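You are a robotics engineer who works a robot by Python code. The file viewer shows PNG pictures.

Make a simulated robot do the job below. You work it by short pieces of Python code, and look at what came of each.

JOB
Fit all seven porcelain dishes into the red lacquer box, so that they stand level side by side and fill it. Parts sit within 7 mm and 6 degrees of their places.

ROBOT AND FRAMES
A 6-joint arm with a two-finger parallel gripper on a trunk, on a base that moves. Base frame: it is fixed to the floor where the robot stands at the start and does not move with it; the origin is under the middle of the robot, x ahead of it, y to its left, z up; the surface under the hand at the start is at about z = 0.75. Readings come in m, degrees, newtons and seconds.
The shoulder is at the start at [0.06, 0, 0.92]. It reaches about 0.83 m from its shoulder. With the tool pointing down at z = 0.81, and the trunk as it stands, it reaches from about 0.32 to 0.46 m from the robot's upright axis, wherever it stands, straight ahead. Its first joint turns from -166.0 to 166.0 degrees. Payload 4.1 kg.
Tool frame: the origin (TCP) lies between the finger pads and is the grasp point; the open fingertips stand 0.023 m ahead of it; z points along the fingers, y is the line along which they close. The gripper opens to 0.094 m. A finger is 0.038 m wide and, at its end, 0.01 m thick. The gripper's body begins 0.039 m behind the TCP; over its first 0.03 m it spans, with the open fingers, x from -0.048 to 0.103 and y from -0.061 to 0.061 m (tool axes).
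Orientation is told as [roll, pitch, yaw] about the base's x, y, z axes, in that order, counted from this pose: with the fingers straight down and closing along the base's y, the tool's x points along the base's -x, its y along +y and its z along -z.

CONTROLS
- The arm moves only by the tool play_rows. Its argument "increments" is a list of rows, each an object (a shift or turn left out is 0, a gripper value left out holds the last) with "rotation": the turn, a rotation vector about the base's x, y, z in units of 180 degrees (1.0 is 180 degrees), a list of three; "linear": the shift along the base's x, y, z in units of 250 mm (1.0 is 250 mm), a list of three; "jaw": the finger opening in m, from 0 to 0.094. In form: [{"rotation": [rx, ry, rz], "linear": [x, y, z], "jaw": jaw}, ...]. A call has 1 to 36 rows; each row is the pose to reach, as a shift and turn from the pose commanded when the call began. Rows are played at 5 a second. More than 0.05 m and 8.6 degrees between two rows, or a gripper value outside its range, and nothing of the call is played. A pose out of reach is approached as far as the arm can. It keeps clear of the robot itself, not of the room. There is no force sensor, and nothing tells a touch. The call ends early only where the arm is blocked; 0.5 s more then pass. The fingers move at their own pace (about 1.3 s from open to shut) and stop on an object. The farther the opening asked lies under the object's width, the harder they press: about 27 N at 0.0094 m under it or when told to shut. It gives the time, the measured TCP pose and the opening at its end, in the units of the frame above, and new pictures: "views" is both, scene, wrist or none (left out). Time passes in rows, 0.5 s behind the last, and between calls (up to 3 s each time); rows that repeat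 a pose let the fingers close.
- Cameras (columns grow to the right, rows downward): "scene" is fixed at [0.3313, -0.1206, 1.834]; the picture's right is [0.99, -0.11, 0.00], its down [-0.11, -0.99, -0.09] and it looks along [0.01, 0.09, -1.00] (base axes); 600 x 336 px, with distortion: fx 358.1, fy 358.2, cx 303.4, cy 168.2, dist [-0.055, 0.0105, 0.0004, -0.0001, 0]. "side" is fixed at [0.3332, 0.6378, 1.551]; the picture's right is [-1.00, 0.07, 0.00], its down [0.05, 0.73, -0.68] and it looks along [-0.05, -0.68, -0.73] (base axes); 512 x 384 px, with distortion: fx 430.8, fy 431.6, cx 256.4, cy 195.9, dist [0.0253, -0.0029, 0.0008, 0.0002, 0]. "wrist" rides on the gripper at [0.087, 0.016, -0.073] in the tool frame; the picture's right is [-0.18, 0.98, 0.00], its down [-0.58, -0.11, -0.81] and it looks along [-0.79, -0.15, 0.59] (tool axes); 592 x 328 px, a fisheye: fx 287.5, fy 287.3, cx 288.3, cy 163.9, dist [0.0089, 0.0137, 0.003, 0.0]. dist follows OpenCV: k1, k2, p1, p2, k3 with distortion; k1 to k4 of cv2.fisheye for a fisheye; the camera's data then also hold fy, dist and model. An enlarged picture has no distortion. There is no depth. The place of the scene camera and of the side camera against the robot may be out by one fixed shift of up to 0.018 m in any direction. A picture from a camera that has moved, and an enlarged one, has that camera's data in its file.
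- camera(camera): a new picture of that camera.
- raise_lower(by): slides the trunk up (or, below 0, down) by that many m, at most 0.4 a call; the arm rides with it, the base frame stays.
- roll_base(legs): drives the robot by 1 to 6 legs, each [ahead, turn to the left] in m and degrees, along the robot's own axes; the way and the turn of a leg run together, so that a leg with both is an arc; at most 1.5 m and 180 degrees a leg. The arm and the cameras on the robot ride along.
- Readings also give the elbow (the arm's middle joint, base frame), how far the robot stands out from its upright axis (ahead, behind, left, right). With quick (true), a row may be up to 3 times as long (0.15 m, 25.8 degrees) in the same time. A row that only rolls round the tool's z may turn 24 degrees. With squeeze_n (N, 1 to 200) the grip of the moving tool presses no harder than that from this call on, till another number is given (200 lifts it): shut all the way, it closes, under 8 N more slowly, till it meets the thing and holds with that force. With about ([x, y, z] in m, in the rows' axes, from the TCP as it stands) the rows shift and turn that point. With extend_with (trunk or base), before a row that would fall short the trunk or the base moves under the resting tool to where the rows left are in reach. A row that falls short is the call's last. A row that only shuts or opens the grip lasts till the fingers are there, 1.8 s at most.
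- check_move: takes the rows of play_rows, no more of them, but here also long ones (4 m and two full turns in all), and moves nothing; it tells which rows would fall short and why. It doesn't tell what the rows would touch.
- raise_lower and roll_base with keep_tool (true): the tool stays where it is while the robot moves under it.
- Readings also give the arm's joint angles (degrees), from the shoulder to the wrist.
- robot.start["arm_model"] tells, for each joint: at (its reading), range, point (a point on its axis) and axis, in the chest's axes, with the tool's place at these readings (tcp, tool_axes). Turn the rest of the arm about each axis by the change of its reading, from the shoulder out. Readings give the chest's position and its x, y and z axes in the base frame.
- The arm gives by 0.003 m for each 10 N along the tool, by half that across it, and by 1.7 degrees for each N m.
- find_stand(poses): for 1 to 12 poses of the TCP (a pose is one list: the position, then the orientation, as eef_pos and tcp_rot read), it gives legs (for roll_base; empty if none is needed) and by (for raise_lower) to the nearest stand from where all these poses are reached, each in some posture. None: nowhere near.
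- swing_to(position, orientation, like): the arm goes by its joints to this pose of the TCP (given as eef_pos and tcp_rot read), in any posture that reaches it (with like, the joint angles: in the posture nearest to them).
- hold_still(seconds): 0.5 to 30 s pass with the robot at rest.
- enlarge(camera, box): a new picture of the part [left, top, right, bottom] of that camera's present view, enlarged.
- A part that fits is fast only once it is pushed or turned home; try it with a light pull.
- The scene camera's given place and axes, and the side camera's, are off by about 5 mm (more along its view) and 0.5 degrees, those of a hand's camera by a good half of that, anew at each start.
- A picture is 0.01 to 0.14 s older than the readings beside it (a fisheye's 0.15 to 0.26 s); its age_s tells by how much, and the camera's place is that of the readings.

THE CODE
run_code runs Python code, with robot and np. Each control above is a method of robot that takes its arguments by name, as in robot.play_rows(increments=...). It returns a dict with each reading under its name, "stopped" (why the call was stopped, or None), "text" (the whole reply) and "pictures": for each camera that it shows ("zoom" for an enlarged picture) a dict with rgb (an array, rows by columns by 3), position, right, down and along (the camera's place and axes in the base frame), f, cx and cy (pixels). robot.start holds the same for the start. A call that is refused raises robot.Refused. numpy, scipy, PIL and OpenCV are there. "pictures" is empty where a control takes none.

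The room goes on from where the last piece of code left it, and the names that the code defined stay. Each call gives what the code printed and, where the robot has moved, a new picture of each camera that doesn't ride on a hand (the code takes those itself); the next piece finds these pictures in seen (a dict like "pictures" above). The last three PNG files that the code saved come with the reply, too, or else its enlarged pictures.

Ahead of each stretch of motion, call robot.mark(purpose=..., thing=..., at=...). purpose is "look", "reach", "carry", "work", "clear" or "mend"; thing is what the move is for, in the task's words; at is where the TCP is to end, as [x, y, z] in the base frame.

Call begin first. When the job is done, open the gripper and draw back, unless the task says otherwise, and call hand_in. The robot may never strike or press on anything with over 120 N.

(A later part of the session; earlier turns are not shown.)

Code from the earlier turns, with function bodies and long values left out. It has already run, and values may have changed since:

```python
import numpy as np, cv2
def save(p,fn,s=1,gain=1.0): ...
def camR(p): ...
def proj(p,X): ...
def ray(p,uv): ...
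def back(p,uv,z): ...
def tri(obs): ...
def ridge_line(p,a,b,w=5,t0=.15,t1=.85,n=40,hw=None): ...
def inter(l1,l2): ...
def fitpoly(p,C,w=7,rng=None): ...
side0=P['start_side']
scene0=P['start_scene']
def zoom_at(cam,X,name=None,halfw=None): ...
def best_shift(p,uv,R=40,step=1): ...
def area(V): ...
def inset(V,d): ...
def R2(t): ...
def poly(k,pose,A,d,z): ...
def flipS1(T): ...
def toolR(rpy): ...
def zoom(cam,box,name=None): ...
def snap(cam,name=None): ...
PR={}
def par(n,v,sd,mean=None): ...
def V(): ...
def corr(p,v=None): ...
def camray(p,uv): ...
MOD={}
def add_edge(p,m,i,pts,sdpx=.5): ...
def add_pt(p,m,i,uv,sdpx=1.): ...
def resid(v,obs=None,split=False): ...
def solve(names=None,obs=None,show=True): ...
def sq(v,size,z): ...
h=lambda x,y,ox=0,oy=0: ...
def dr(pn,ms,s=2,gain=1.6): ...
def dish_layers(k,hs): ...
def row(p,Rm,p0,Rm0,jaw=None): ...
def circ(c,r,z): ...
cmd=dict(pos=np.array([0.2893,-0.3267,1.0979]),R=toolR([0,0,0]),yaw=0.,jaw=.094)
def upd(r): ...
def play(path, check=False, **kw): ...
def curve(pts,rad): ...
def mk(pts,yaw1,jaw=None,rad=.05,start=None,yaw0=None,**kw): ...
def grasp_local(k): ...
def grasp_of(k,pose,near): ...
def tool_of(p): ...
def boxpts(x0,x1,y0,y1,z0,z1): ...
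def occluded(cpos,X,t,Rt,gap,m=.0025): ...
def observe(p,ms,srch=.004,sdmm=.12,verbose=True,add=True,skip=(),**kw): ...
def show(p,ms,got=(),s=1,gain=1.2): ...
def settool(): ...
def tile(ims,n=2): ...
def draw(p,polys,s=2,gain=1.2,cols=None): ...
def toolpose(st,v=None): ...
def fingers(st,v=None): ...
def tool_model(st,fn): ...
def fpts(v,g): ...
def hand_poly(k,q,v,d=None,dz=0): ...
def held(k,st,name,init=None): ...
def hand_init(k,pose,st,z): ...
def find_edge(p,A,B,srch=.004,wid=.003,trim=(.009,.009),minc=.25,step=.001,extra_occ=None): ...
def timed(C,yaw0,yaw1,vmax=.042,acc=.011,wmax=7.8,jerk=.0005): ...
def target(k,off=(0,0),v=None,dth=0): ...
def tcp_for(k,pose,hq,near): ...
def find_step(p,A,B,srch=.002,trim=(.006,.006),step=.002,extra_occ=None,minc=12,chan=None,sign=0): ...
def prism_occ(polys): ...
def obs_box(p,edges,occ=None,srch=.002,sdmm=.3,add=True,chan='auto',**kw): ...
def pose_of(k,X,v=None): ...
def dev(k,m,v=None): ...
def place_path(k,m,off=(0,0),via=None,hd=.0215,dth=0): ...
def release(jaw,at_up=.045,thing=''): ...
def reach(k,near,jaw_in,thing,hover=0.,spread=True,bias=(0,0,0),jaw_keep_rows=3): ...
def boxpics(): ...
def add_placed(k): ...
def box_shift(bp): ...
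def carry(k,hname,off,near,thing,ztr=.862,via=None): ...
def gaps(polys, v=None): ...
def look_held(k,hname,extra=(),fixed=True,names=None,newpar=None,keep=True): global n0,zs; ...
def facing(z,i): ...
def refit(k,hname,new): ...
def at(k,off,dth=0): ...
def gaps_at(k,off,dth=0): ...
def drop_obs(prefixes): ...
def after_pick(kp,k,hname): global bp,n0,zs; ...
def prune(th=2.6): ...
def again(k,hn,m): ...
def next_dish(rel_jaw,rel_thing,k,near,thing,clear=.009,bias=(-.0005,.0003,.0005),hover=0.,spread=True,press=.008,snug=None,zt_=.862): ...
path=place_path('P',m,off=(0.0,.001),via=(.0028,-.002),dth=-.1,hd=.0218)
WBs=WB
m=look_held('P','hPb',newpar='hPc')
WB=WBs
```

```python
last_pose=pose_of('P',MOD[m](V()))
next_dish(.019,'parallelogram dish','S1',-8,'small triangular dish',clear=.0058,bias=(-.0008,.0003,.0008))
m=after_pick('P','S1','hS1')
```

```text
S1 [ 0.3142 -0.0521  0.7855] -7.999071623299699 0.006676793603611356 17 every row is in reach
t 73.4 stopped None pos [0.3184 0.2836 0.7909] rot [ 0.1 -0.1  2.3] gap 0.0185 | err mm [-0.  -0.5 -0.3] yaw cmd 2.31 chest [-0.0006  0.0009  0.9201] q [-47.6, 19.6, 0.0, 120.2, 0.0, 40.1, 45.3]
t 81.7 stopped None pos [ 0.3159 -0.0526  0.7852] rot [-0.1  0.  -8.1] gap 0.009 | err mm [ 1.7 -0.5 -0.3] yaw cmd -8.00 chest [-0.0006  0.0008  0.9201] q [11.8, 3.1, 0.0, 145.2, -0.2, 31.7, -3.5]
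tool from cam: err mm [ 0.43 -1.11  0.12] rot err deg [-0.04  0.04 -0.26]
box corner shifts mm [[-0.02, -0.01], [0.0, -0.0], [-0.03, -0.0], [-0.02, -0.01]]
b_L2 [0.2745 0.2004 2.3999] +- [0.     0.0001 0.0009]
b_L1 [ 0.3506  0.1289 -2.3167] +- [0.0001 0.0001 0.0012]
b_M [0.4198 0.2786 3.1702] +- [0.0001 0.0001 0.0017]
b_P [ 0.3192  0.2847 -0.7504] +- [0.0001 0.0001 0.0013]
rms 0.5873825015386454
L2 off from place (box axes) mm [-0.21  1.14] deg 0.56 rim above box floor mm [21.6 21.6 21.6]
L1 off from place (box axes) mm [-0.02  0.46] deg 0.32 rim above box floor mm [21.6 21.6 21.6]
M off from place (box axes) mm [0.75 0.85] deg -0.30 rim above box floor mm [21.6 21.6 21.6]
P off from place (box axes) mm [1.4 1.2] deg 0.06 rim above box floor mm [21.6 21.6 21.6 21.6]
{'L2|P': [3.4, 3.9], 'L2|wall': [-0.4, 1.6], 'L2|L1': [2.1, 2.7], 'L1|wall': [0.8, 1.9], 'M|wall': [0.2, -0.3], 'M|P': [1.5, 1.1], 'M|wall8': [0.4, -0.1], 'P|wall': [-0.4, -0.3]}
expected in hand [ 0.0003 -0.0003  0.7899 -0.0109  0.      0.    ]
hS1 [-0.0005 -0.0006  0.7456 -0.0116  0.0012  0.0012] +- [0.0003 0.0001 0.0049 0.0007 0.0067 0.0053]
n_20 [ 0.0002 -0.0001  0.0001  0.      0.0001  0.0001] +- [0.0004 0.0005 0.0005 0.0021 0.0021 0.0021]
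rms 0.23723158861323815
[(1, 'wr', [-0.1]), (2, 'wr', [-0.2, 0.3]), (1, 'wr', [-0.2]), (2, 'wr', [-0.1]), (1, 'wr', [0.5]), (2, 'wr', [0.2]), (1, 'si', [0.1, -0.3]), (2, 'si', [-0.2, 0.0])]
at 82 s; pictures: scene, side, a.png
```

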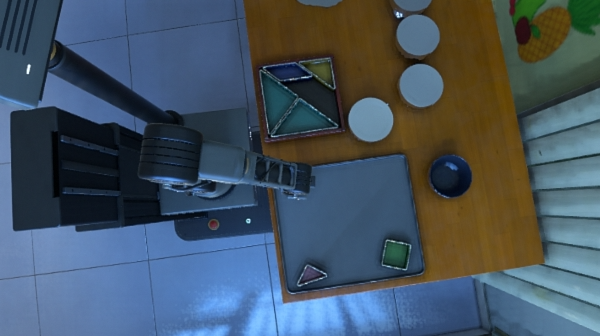

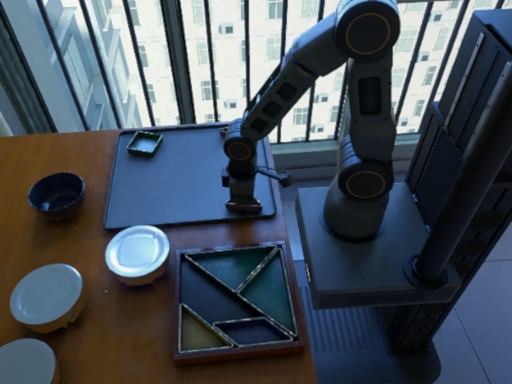

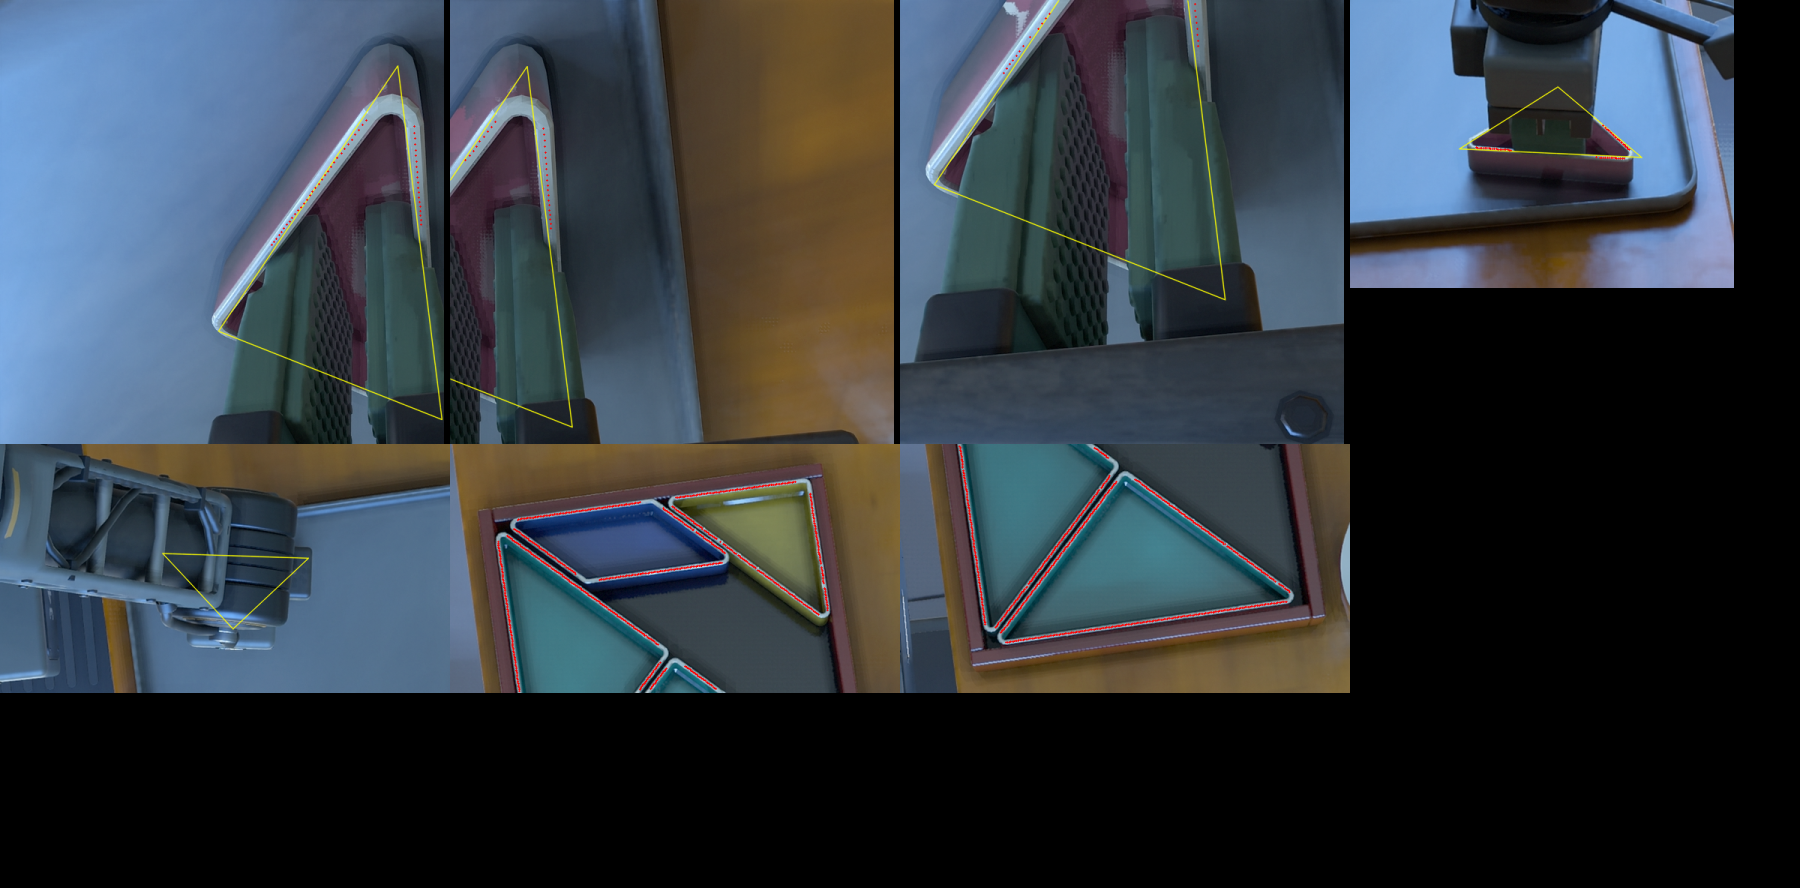

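```python
for o_ in ((0,0),(-.0015,.002),(.003,-.0005)): print(o_,gaps_at('S1',o_,.3))
WB=([170,0,370,190],[400,0,592,160],[0,0,200,160],[240,100,340,205],[40,110,240,230],[340,60,520,210])
carry('S1','hS1',(.003-.0005,-.0005),2,'small triangular dish')
m=look_held('S1','hS1',newpar='hS1b');prune();again('S1','hS1b',m)
```

```text
(0, 0) {'L2|S1': [0.9, 1.1], 'P|S1': [3.3, 2.9]}
(-0.0015, 0.002) {'L2|S1': [1.2, 1.5], 'P|S1': [1.3, 0.9]}
(0.003, -0.0005) {'L2|S1': [2.6, 2.9], 'P|S1': [3.8, 3.4]}
[0.3499 0.2387] 4.22543637518163 0.8241471133095146 14 every row is in reach
t 84.9 stopped None pos [0.3506 0.2387 0.8237] rot [ 0.2 -0.3  4. ] gap 0.0091 | err mm [ 0.7 -0.  -0.4] yaw cmd 4.23 chest [-0.0006  0.0009  0.9201] q [-39.3, 14.2, 0.0, 120.8, 0.0, 44.7, 35.4]
tool from cam: err mm [-0.06 -0.28  0.17] rot err deg [ 0.28 -0.24 -0.32]
hS1b [-0.0012 -0.0007  0.7445 -0.0102 -0.0003 -0.0003] +- [0.0001 0.0001 0.0038 0.0003 0.0067 0.006 ]
n_21 [ 0.0025  0.0008 -0.0006 -0.0028  0.0002  0.0015] +- [0.0001 0.0001 0.0001 0.0007 0.0012 0.0005]
rms 0.7336800089332022
[('hS1b@21', 1, 'wr', [1.2, 0.2]), ('hS1b@21', 2, 'wr', [-0.8, 0.6]), ('bL2', 0, 'wr', [-0.8, -1.0]), ('bL2', 2, 'wr', [-0.4]), ('bL1', 0, 'wr', [0.4]), ('bL1', 2, 'wr', [-0.1, -0.3]), ('bM', 1, 'wr', [-1.8, -0.7]), ('bP', 1, 'wr', [-0.3, -1.6]), ('bP', 2, 'wr', [0.2, 0.2]), ('hS1b@21', 1, 'wr', [0.6, -0.5]), ('bL2', 0, 'wr', [-0.6, -0.0]), ('bM', 0, 'wr', [-1.4, -0.9]), ('bM', 1, 'wr', [-0.6, -1.0]), ('bP', 0, 'wr', [0.3, 0.4]), ('bP', 1, 'wr', [0.7, 0.2]), ('bP', 2, 'wr', [-0.8, -0.8]), ('bP', 3, 'wr', [-0.6, -1.0]), ('bL2', 2, 'wr', [0.2, 0.1]), ('bL1', 0, 'wr', [-0.2, -0.7]), ('bL1', 1, 'wr', [0.2, -0.2]), ('bL2', 0, 'wr', [-1.1]), ('bL2', 2, 'wr', [-0.2, -0.3]), ('bL1', 0, 'wr', [0.2, -0.1]), ('bL1', 1, 'wr', [-0.3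, -0.7]), ('bL1', 2, 'wr', [-0.2, -0.4]), ('bM', 0, 'wr', [-0.8, -0.5]), ('bM', 1, 'wr', [-1.4, -1.2]), ('bP', 2, 'wr', [0.1, 0.1]), ('bP', 3, 'wr', [-0.2]), ('hS1b@21', 0, 'si', [1.3]), ('hS1b@21', 1, 'si', [0.7, 0.0]), ('hS1b@21', 2, 'si', [0.8]), ('hS1b@21', 1, 'sc', [-1.7]), ('hS1b@21', 2, 'sc', [0.3, 0.5])]
S1 off from place (box axes) mm [ 4.3  -0.14] deg -0.30 rim above box floor mm [54.5 54.8 54.4]
{'L2|P': [3.4, 3.9], 'L2|S1': [3.7, 4.5], 'L2|wall': [-0.4, 1.6], 'L2|L1': [2.1, 2.7], 'L1|wall': [0.8, 1.9], 'M|wall': [0.2, -0.3], 'M|P': [1.5, 1.1], 'M|wall8': [0.4, -0.1], 'P|S1': [3.0, 3.5], 'P|wall': [-0.4, -0.3]}
pruned []
hS1b [-0.0012 -0.0007  0.7445 -0.0102 -0.0003 -0.0003] +- [0.0001 0.0001 0.0038 0.0003 0.0067 0.006 ]
n_21 [ 0.0025  0.0008 -0.0006 -0.0028  0.0002  0.0015] +- [0.0001 0.0001 0.0001 0.0007 0.0012 0.0005]
rms 0.7336799457612015
S1 off from place (box axes) mm [ 4.3  -0.14] deg -0.30 rim above box floor mm [54.5 54.8 54.4]
{'L2|S1': [3.7, 4.5], 'P|S1': [3.0, 3.5]}
at 85 s; pictures: scene, side, a.png
```

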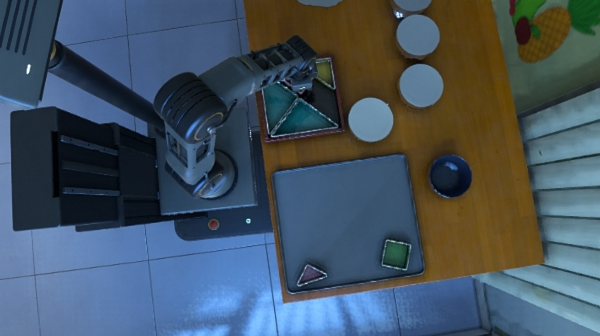

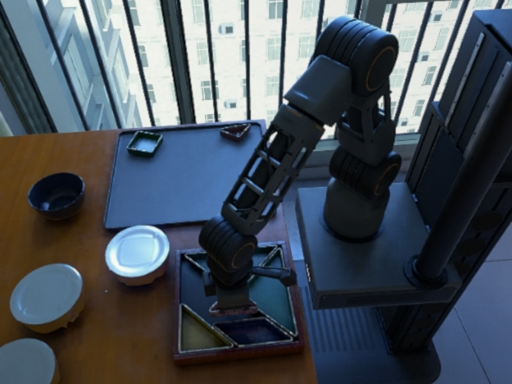

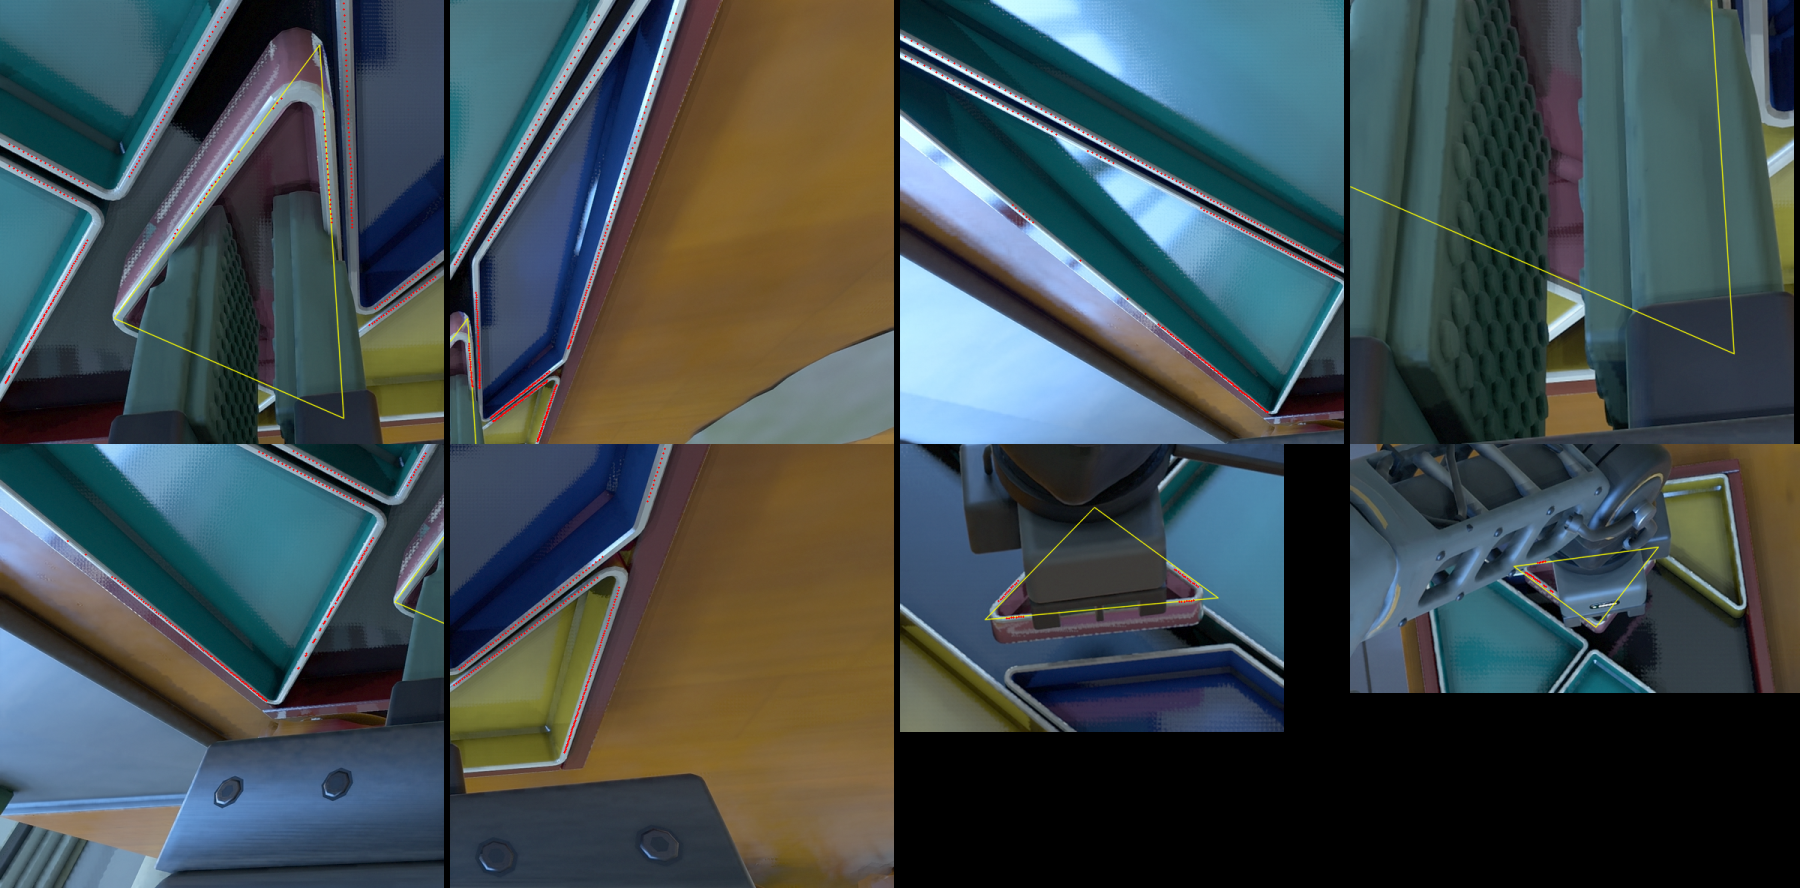

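```python
path=place_path('S1',m,off=(-.0018,.0018),via=(.0033,-.0003),dth=.0,hd=.0216)
robot.mark(purpose='carry',thing='small triangular dish',at=[float(x) for x in path[-1][0]])
play(path)
WBs=WB;WB=([170,0,370,190],[400,0,592,160],[40,110,240,230])
m=look_held('S1','hS1b',newpar='hS1c');prune();again('S1','hS1c',m);WB=WBs
```

```text
S1 off from place (box axes) mm [ 4.3  -0.14] deg -0.30 rim above box floor mm [54.5 54.8 54.4]
shift mm [-6.17  1.74] dz -33.0 dyaw 0.30 top 0.010994055337314679
t 86.6 stopped None pos [0.345  0.24   0.7906] rot [ 0.1 -0.2  4.4] gap 0.009 | err mm [ 1.3 -0.4 -0.6] yaw cmd 4.52 chest [-0.0006  0.0009  0.9202] q [-40.2, 17.9, 0.0, 122.8, -0.1, 39.0, 35.8]
tool from cam: err mm [ 1.25  1.75 -0.18] rot err deg [ 0.24 -0.27 -0.01]
hS1c [-0.001  -0.0005  0.7508 -0.0102 -0.0024 -0.001 ] +- [0.0001 0.0001 0.0039 0.0003 0.0067 0.0061]
n_22 [ 0.001  -0.0006  0.0006 -0.0031  0.0013  0.0007] +- [0.0001 0.0001 0.0001 0.0009 0.0014 0.0007]
rms 0.6135725353140036
[('hS1c@22', 1, 'wr', [0.4]), ('hS1c@22', 2, 'wr', [-1.2, -0.6]), ('bL2', 0, 'wr', [-0.3, 0.1]), ('bL2', 2, 'wr', [-0.5]), ('bL1', 0, 'wr', [0.5]), ('bL1', 2, 'wr', [0.1, -0.4]), ('bM', 1, 'wr', [-1.3]), ('bP', 2, 'wr', [0.1]), ('hS1c@22', 1, 'wr', [-0.3]), ('bL2', 0, 'wr', [-0.4, 0.0]), ('bM', 0, 'wr', [-0.3]), ('bM', 1, 'wr', [-1.6]), ('bP', 0, 'wr', [0.2, 0.2]), ('bP', 2, 'wr', [-0.7, -0.7]), ('bP', 3, 'wr', [-0.0, -0.4]), ('bL2', 0, 'wr', [-0.7, -0.6]), ('bL2', 2, 'wr', [0.4, -0.2]), ('bL1', 0, 'wr', [0.2, -0.4]), ('bL1', 1, 'wr', [0.1, -0.3]), ('bL1', 2, 'wr', [0.3, -0.4]), ('hS1c@22', 0, 'si', [-0.1]), ('hS1c@22', 1, 'si', [-0.2, 0.6]), ('hS1c@22', 2, 'si', [0.5]), ('hS1c@22', 1, 'sc', [-1.2]), ('hS1c@22', 2, 'sc', [0.8, 1.3])]
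S1 off from place (box axes) mm [-1.84  2.56] deg 0.63 rim above box floor mm [22.5 22.6 22.2]
{'L2|P': [3.4, 3.9], 'L2|S1': [1.5, 1.4], 'L2|wall': [-0.4, 1.6], 'L2|L1': [2.1, 2.7], 'L1|wall': [0.8, 1.9], 'M|wall': [0.2, -0.3], 'M|P': [1.5, 1.1], 'M|wall8': [0.4, -0.1], 'P|S1': [1.0, 0.1], 'P|wall': [-0.4, -0.3]}
pruned []
hS1c [-0.001  -0.0005  0.7508 -0.0102 -0.0024 -0.001 ] +- [0.0001 0.0001 0.0039 0.0003 0.0067 0.0061]
n_22 [ 0.001  -0.0006  0.0006 -0.0031  0.0013  0.0007] +- [0.0001 0.0001 0.0001 0.0009 0.0014 0.0007]
rms 0.6135725913871466
S1 off from place (box axes) mm [-1.84  2.56] deg 0.63 rim above box floor mm [22.5 22.6 22.2]
{'L2|S1': [1.5, 1.4], 'P|S1': [1.0, 0.1]}
at 87 s; pictures: scene, side, a.png
```

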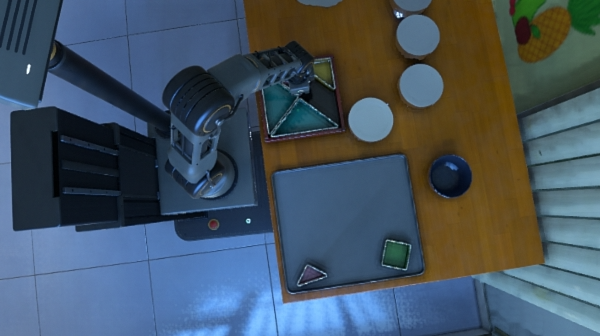

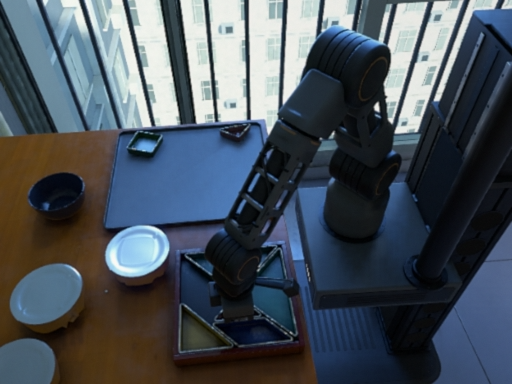

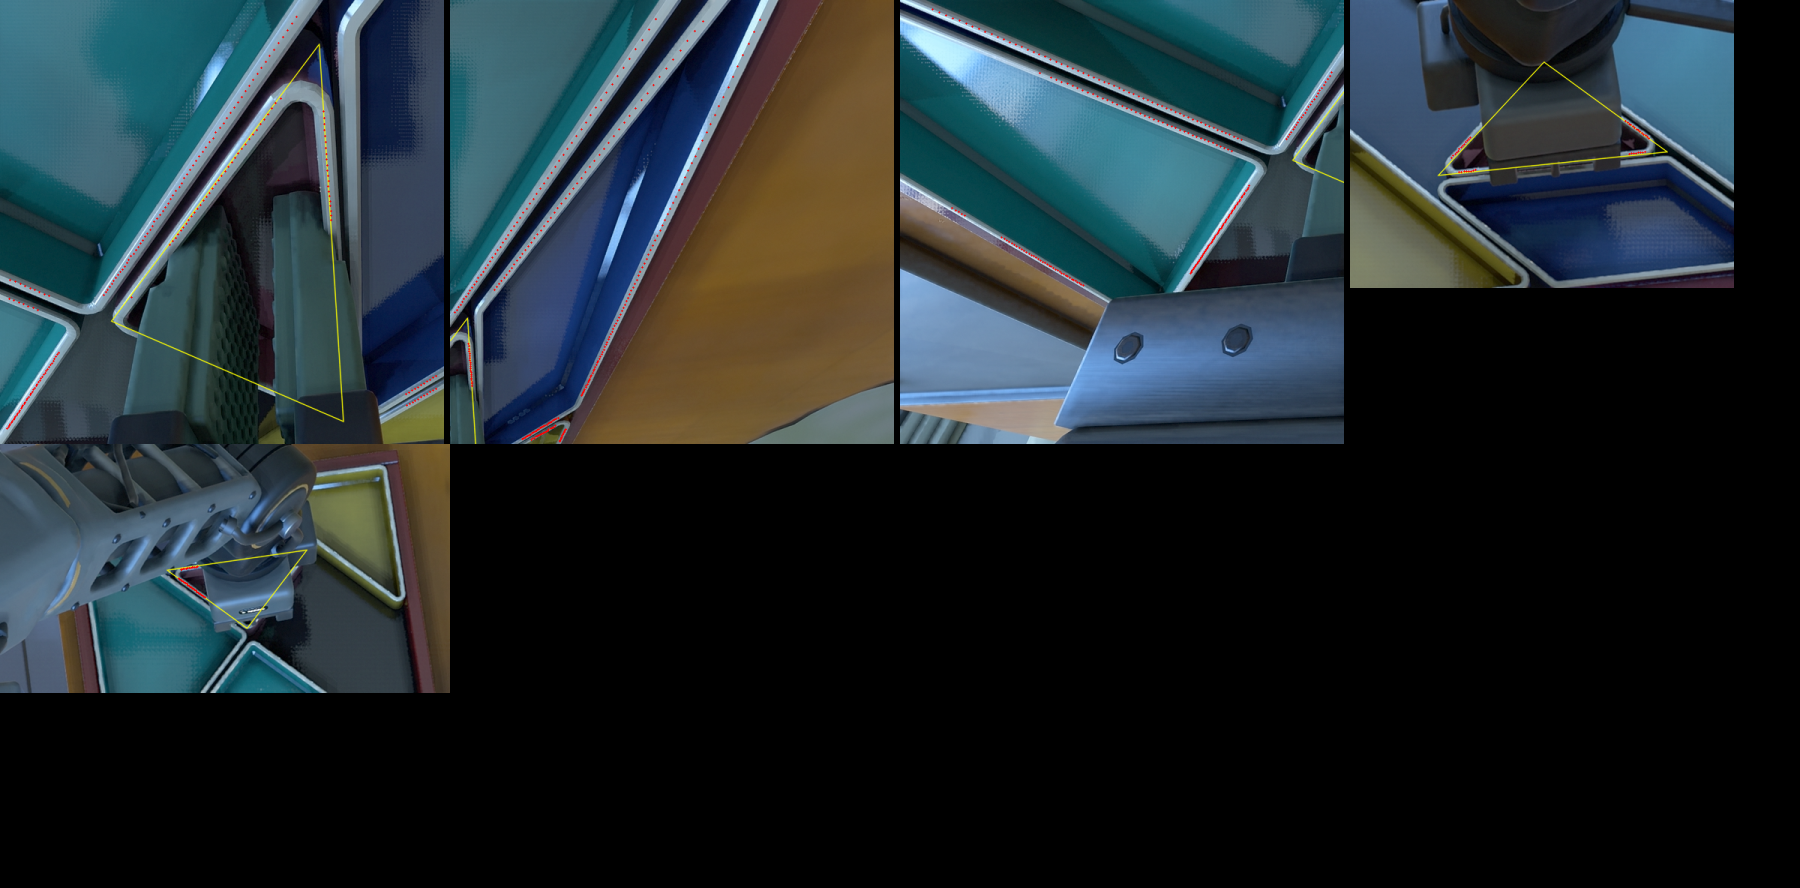

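```python
last_pose=pose_of('S1',MOD[m](V()))
next_dish(.001,'small triangular dish','S2',12,'second small triangular dish',clear=.0057,bias=(-.0007,.0003,.0005))
m=after_pick('S1','S2','hS2')
```

```text
S2 [ 0.3235 -0.3242  0.7852] 12.13130713967604 0.006676793603611356 22 every row is in reach
t 87.4 stopped None pos [0.345  0.2401 0.7905] rot [ 0.1 -0.2  4.4] gap 0.0 | err mm [ 1.3 -0.3 -0.7] yaw cmd 4.52 chest [-0.0006  0.0009  0.9201] q [-40.3, 17.9, 0.0, 122.8, -0.1, 39.0, 35.9]
t 96.7 stopped None pos [ 0.3238 -0.3244  0.7853] rot [ 0.2  0.1 12.4] gap 0.0089 | err mm [ 0.3 -0.2  0.1] yaw cmd 12.13 chest [-0.0006  0.0008  0.9201] q [50.9, 25.3, 0.0, 112.5, 0.1, 42.5, -63.4]
tool from cam: err mm [ 1.24  0.02 -0.3 ] rot err deg [0.22 0.11 0.26]
box corner shifts mm [[-0.04, -0.02], [0.01, 0.0], [-0.06, -0.01], [-0.02, -0.0]]
b_L2 [0.2746 0.2004 2.3994] +- [0.     0.0001 0.0009]
b_L1 [ 0.3506  0.1288 -2.3166] +- [0.0001 0.0001 0.0012]
b_M [0.4198 0.2786 3.1701] +- [0.0001 0.0001 0.0017]
b_P [ 0.3192  0.2847 -0.7506] +- [0.0001 0.0001 0.0012]
b_S1 [0.3453 0.2409 0.8155] +- [0.0001 0.0001 0.003 ]
rms 0.6086708533139781
L2 off from place (box axes) mm [-0.18  1.07] deg 0.53 rim above box floor mm [21.6 21.6 21.6]
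L1 off from place (box axes) mm [-0.03  0.44] deg 0.32 rim above box floor mm [21.6 21.6 21.6]
M off from place (box axes) mm [0.74 0.85] deg -0.31 rim above box floor mm [21.6 21.6 21.6]
P off from place (box axes) mm [1.41 1.24] deg 0.05 rim above box floor mm [21.6 21.6 21.6 21.6]
S1 off from place (box axes) mm [-1.51  2.45] deg -0.22 rim above box floor mm [21.6 21.6 21.6]
{'L2|P': [3.4, 3.9], 'L2|S1': [1.4, 2.2], 'L2|wall': [-0.3, 1.6], 'L2|L1': [2.1, 2.6], 'L1|wall': [0.7, 1.9], 'M|wall': [0.2, -0.3], 'M|P': [1.5, 1.1], 'M|wall8': [0.5, -0.0], 'P|S1': [0.5, 0.9], 'P|wall': [-0.4, -0.3]}
expected in hand [-0.0006  0.0009  3.9224 -0.0102  0.      0.    ]
hS2 [-0.0005 -0.0003  3.9437 -0.0106 -0.0076 -0.0028] +- [0.0003 0.0004 0.0056 0.0007 0.0058 0.0068]
n_24 [-0.0005  0.0003 -0.0004 -0.0005 -0.0005 -0.0003] +- [0.0003 0.0005 0.0004 0.0021 0.0021 0.0021]
rms 0.5585795884545388
[(0, 'wr', [0.0, -0.3]), (1, 'wr', [0.0]), (0, 'wr', [0.1, -0.2]), (0, 'wr', [-0.1, 0.1]), (1, 'wr', [0.0]), (0, 'si', [1.4, -0.2]), (1, 'si', [0.9]), (2, 'si', [-0.4, 1.0])]
at 97 s; pictures: scene, side, a.png
```

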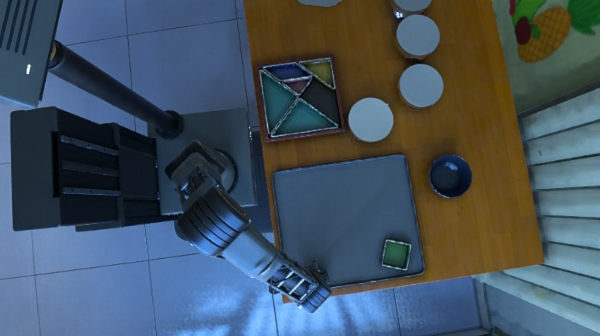

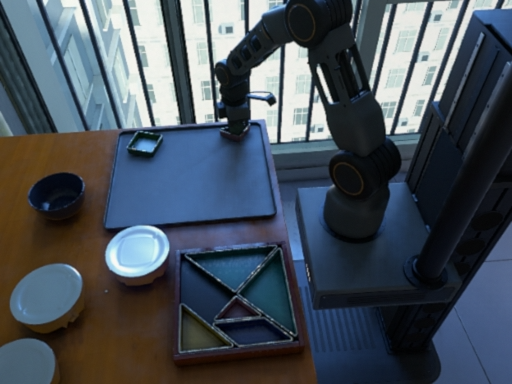

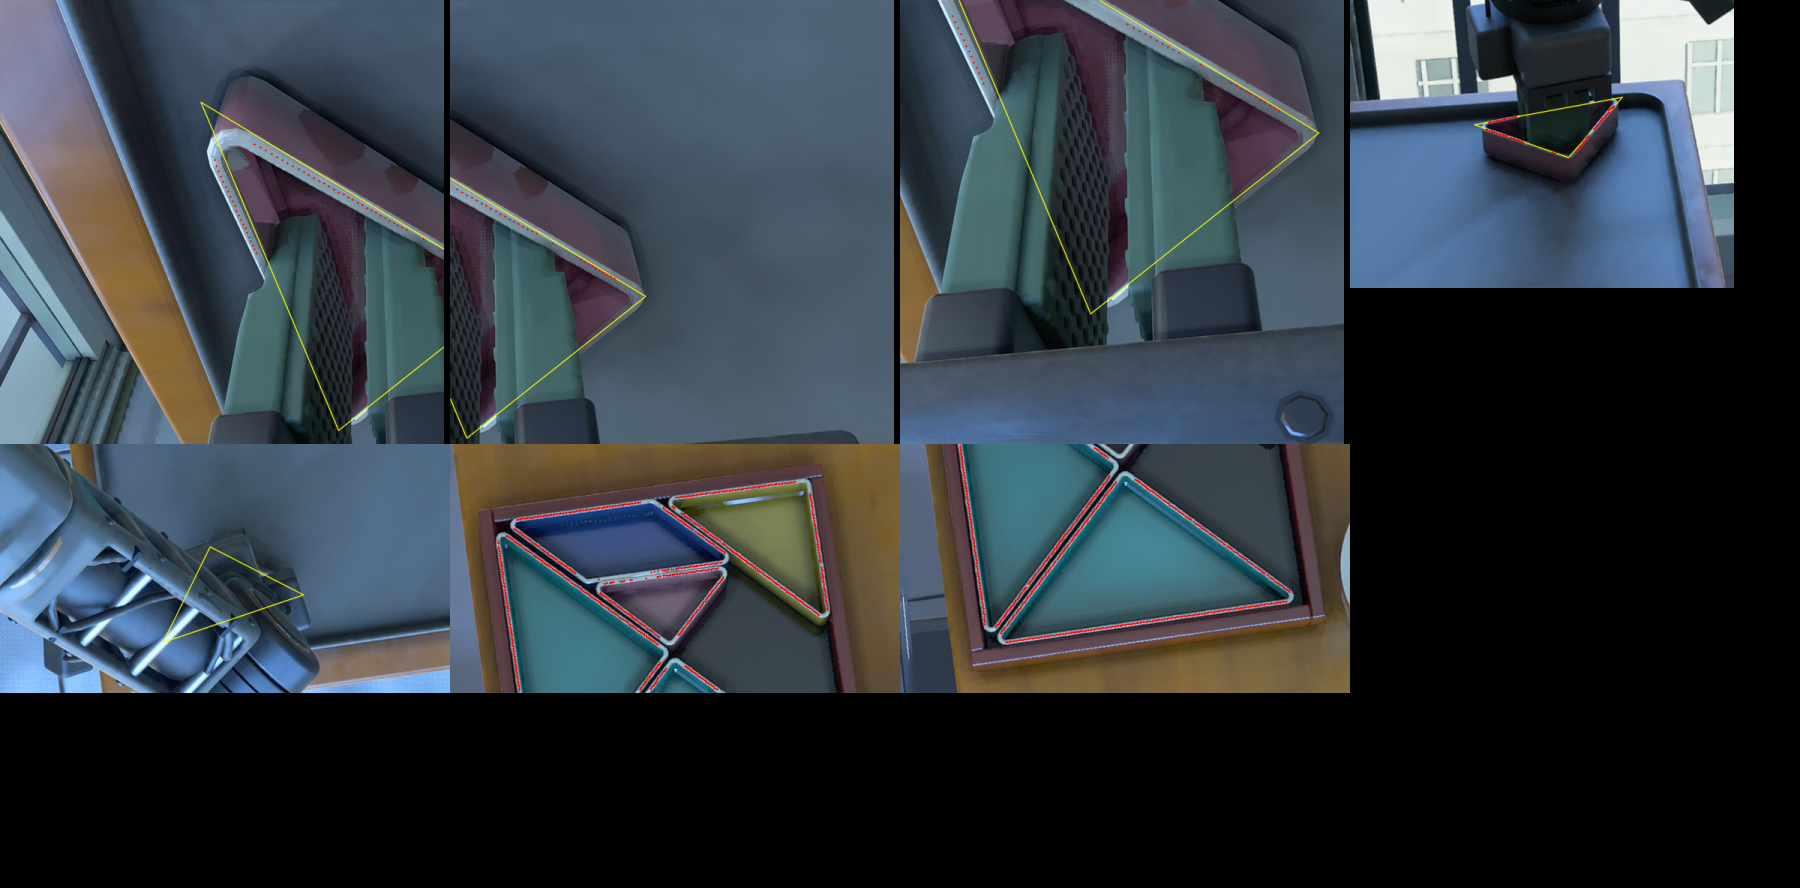

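```python
for o_ in ((0,0),(.0005,-.0008),(-.0025,.005)): print(o_,gaps_at('S2',o_,0))
print(tri([(corr(scene0),[370,119]),(corr(side0),[137,250.3])]))
WB=([170,0,370,190],[400,0,592,160],[0,0,200,160],[240,100,340,205],[340,60,520,210])
carry('S2','hS2',(-.0025-.001,.005),92,'second small triangular dish',ztr=.866)
m=look_held('S2','hS2',newpar='hS2b');prune();again('S2','hS2b',m)
```

```text
(0, 0) {'L1|S2': [1.0, 1.4], 'S2|wall': [0.8, 0.8]}
(0.0005, -0.0008) {'L1|S2': [0.8, 1.2], 'S2|wall': [0.3, 0.3]}
(-0.0025, 0.005) {'L1|S2': [2.8, 3.2], 'S2|wall': [3.3, 3.3]}
(array([0.5439, 0.1058, 0.8134]), [np.float64(0.0014713638776521875), np.float64(0.0014713638776521528)])
[0.4378 0.1553] 90.98633656417041 0.8230676563105683 19 every row is in reach
t 100.9 stopped None pos [0.4392 0.1548 0.8223] rot [ 0.1  0.2 90.8] gap 0.009 | err mm [ 1.4 -0.5 -0.8] yaw cmd 90.99 chest [-0.0006  0.0009  0.9201] q [-22.2, 19.5, 0.0, 113.4, -0.1, 47.2, -68.5]
tool from cam: err mm [ 1.93 -0.52 -1.17] rot err deg [-0.12  0.08 -0.29]
hS2b [-0.001   0.001   3.9575 -0.0093 -0.0101  0.0005] +- [0.0002 0.0002 0.0053 0.0002 0.0065 0.0062]
n_25 [ 0.0002  0.0002 -0.0001  0.0006  0.0006  0.0028] +- [0.0001 0.0001 0.0002 0.0011 0.0013 0.0006]
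rms 0.8770435958711701
[('hS2b@25', 0, 'wr', [-1.3, 0.0]), ('hS2b@25', 1, 'wr', [-1.4, 2.1]), ('hS2b@25', 2, 'wr', [0.2]), ('bL1', 2, 'wr', [-1.0, -0.7]), ('hS2b@25', 2, 'wr', [-0.2]), ('bL2', 0, 'wr', [-0.2, -0.3]), ('bL2', 1, 'wr', [-0.2, -0.1]), ('bL2', 2, 'wr', [-0.0, 0.1]), ('bL1', 0, 'wr', [-0.7, -0.3]), ('bL1', 1, 'wr', [-0.4, -0.2]), ('bL1', 2, 'wr', [-0.7, -0.3]), ('bS1', 0, 'wr', [0.5]), ('bS1', 2, 'wr', [-0.9, -0.9]), ('bL2', 0, 'wr', [-0.4, -0.4]), ('bL2', 1, 'wr', [-0.1]), ('bL2', 2, 'wr', [-0.3, -0.3]), ('bL1', 0, 'wr', [-0.2, -0.1]), ('bL1', 2, 'wr', [-0.4, -0.1]), ('bP', 0, 'wr', [0.6, 0.4]), ('bP', 3, 'wr', [-0.1]), ('bS1', 0, 'wr', [-0.4, -0.1]), ('bS1', 2, 'wr', [-1.2, -1.3]), ('hS2b@25', 2, 'si', [-0.2, 1.4]), ('hS2b@25', 0, 'sc', [3.0, 1.3]), ('hS2b@25', 1, 'sc', [1.8])]
S2 off from place (box axes) mm [-2.72  4.14] deg 0.66 rim above box floor mm [53.3 53.8 53.6]
{'L2|P': [3.4, 3.9], 'L2|S1': [1.4, 2.2], 'L2|wall': [-0.3, 1.6], 'L2|L1': [2.1, 2.6], 'L1|wall': [0.7, 1.9], 'L1|S2': [2.6, 2.2], 'M|wall': [0.2, -0.3], 'M|P': [1.5, 1.1], 'M|wall8': [0.5, -0.0], 'P|S1': [0.5, 0.9], 'P|wall': [-0.4, -0.3], 'S2|wall': [3.0, 4.1]}
pruned [('hS2b@25', 0, 'scene')]
hS2b [-0.0005  0.0006  3.9512 -0.0097 -0.0073 -0.0064] +- [0.0002 0.0002 0.0054 0.0002 0.0065 0.0065]
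n_25 [ 0.0003  0.0003 -0.0001  0.0001  0.0011  0.0032] +- [0.0001 0.0001 0.0002 0.0011 0.0013 0.0006]
rms 0.5882915898811659
S2 off from place (box axes) mm [-2.26  4.71] deg 0.32 rim above box floor mm [53.1 53.1 53.5]
{'L1|S2': [3.0, 3.0], 'S2|wall': [2.8, 3.4]}
at 101 s; pictures: scene, side, a.png
```

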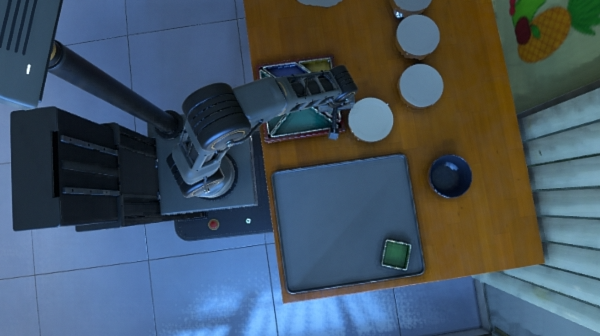

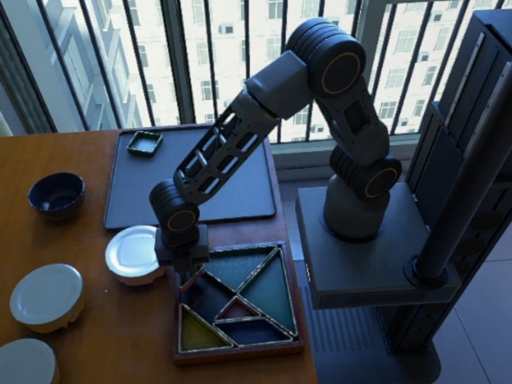

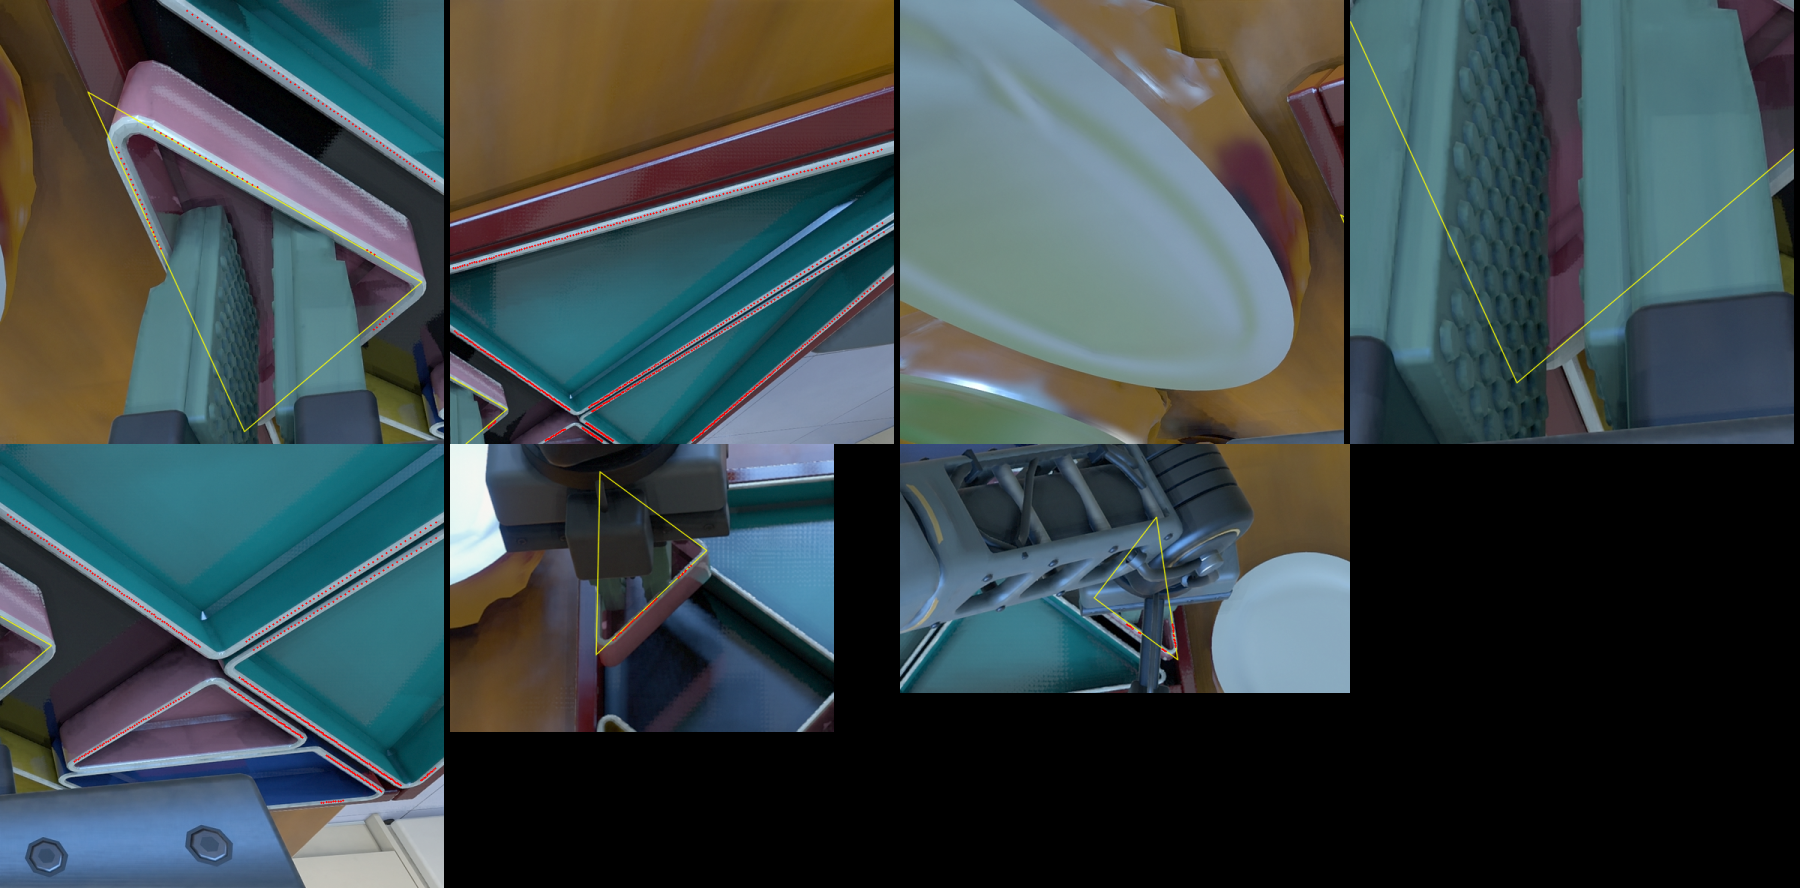

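```python
path=place_path('S2',m,off=(.0002,-.0005),via=(-.0022,.0045),dth=.0,hd=.0214)
robot.mark(purpose='carry',thing='second small triangular dish',at=[float(x) for x in path[-1][0]])
play(path)
WBs=WB;WB=([170,0,370,190],[400,0,592,160],[340,60,520,210])
m=look_held('S2','hS2b',newpar='hS2c');prune();again('S2','hS2c',m);WB=WBs
```

```text
S2 off from place (box axes) mm [-2.26  4.71] deg 0.32 rim above box floor mm [53.1 53.1 53.5]
shift mm [ 2.63 -5.12] dz -31.8 dyaw -0.32 top 0.009835053494985813
t 102.7 stopped None pos [0.4417 0.1491 0.7894] rot [ 0.1  0.1 90.8] gap 0.009 | err mm [ 1.2 -1.  -1.8] yaw cmd 90.66 chest [-0.0006  0.0009  0.9202] q [-21.4, 23.3, 0.0, 114.4, -0.1, 42.5, -69.3]
tool from cam: err mm [1.7  0.62 0.05] rot err deg [-0.13  0.08  0.16]
hS2c [-0.0002  0.0006  3.9463 -0.01   -0.0072 -0.002 ] +- [0.0002 0.0001 0.0034 0.0002 0.0061 0.0063]
n_26 [ 0.0008 -0.0007 -0.      0.0006  0.0006 -0.0006] +- [0.0001 0.0001 0.0003 0.0021 0.0017 0.001 ]
rms 4.496964155099855
[('hS2c@26', 0, 'wr', [-0.1, 0.5]), ('hS2c@26', 1, 'wr', [1.8]), ('hS2c@26', 2, 'wr', [0.4]), ('bL1', 1, 'wr', [-0.8]), ('bL1', 2, 'wr', [-0.9, -0.5]), ('hS2c@26', 0, 'wr', [-0.5, 0.4]), ('hS2c@26', 2, 'wr', [-0.4]), ('bL2', 1, 'wr', [1.3, 1.5]), ('bL2', 2, 'wr', [10.0, 10.9]), ('bL1', 0, 'wr', [1.0, 1.3]), ('bL1', 1, 'wr', [-0.8, -0.6]), ('bL1', 2, 'wr', [-0.6, -0.2]), ('hS2c@26', 0, 'wr', [-0.7]), ('hS2c@26', 2, 'wr', [0.5]), ('bL2', 0, 'wr', [-0.3, -0.2]), ('bL2', 2, 'wr', [16.0, 16.2]), ('bL1', 0, 'wr', [2.4, 2.5]), ('bL1', 2, 'wr', [-0.5, -0.1]), ('bP', 0, 'wr', [0.2, -0.0]), ('bS1', 2, 'wr', [-1.1]), ('hS2c@26', 1, 'si', [1.2]), ('hS2c@26', 2, 'si', [1.2, 1.3]), ('hS2c@26', 0, 'sc', [3.4, 2.6]), ('hS2c@26', 1, 'sc', [1.0])]
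S2 off from place (box axes) mm [ 0.5  -0.08] deg -0.05 rim above box floor mm [22.2 22.5 22.5]
{'L2|P': [3.4, 3.9], 'L2|S1': [1.4, 2.2], 'L2|wall': [-0.3, 1.6], 'L2|L1': [2.1, 2.6], 'L1|wall': [0.7, 1.9], 'L1|S2': [1.3, 1.7], 'M|wall': [0.2, -0.3], 'M|P': [1.5, 1.1], 'M|wall8': [0.5, -0.0], 'P|S1': [0.5, 0.9], 'P|wall': [-0.4, -0.3], 'S2|wall': [0.4, 0.3]}
pruned [('bL2', 2, 'wrist'), ('bL2', 2, 'wrist'), ('hS2c@26', 0, 'scene')]
hS2c [-0.0001  0.0006  3.9482 -0.01   -0.0075 -0.0067] +- [0.0002 0.0001 0.0033 0.0002 0.006  0.0065]
n_26 [ 0.0011 -0.0006 -0.0004  0.001   0.0011  0.    ] +- [0.0001 0.0001 0.0002 0.002  0.0016 0.001 ]
rms 0.4734660184308354
S2 off from place (box axes) mm [0.77 0.15] deg 0.09 rim above box floor mm [21.8 21.8 22.3]
{'L1|S2': [1.8, 2.0], 'S2|wall': [0.0, 0.2]}
at 103 s; pictures: scene, side, a.png
```

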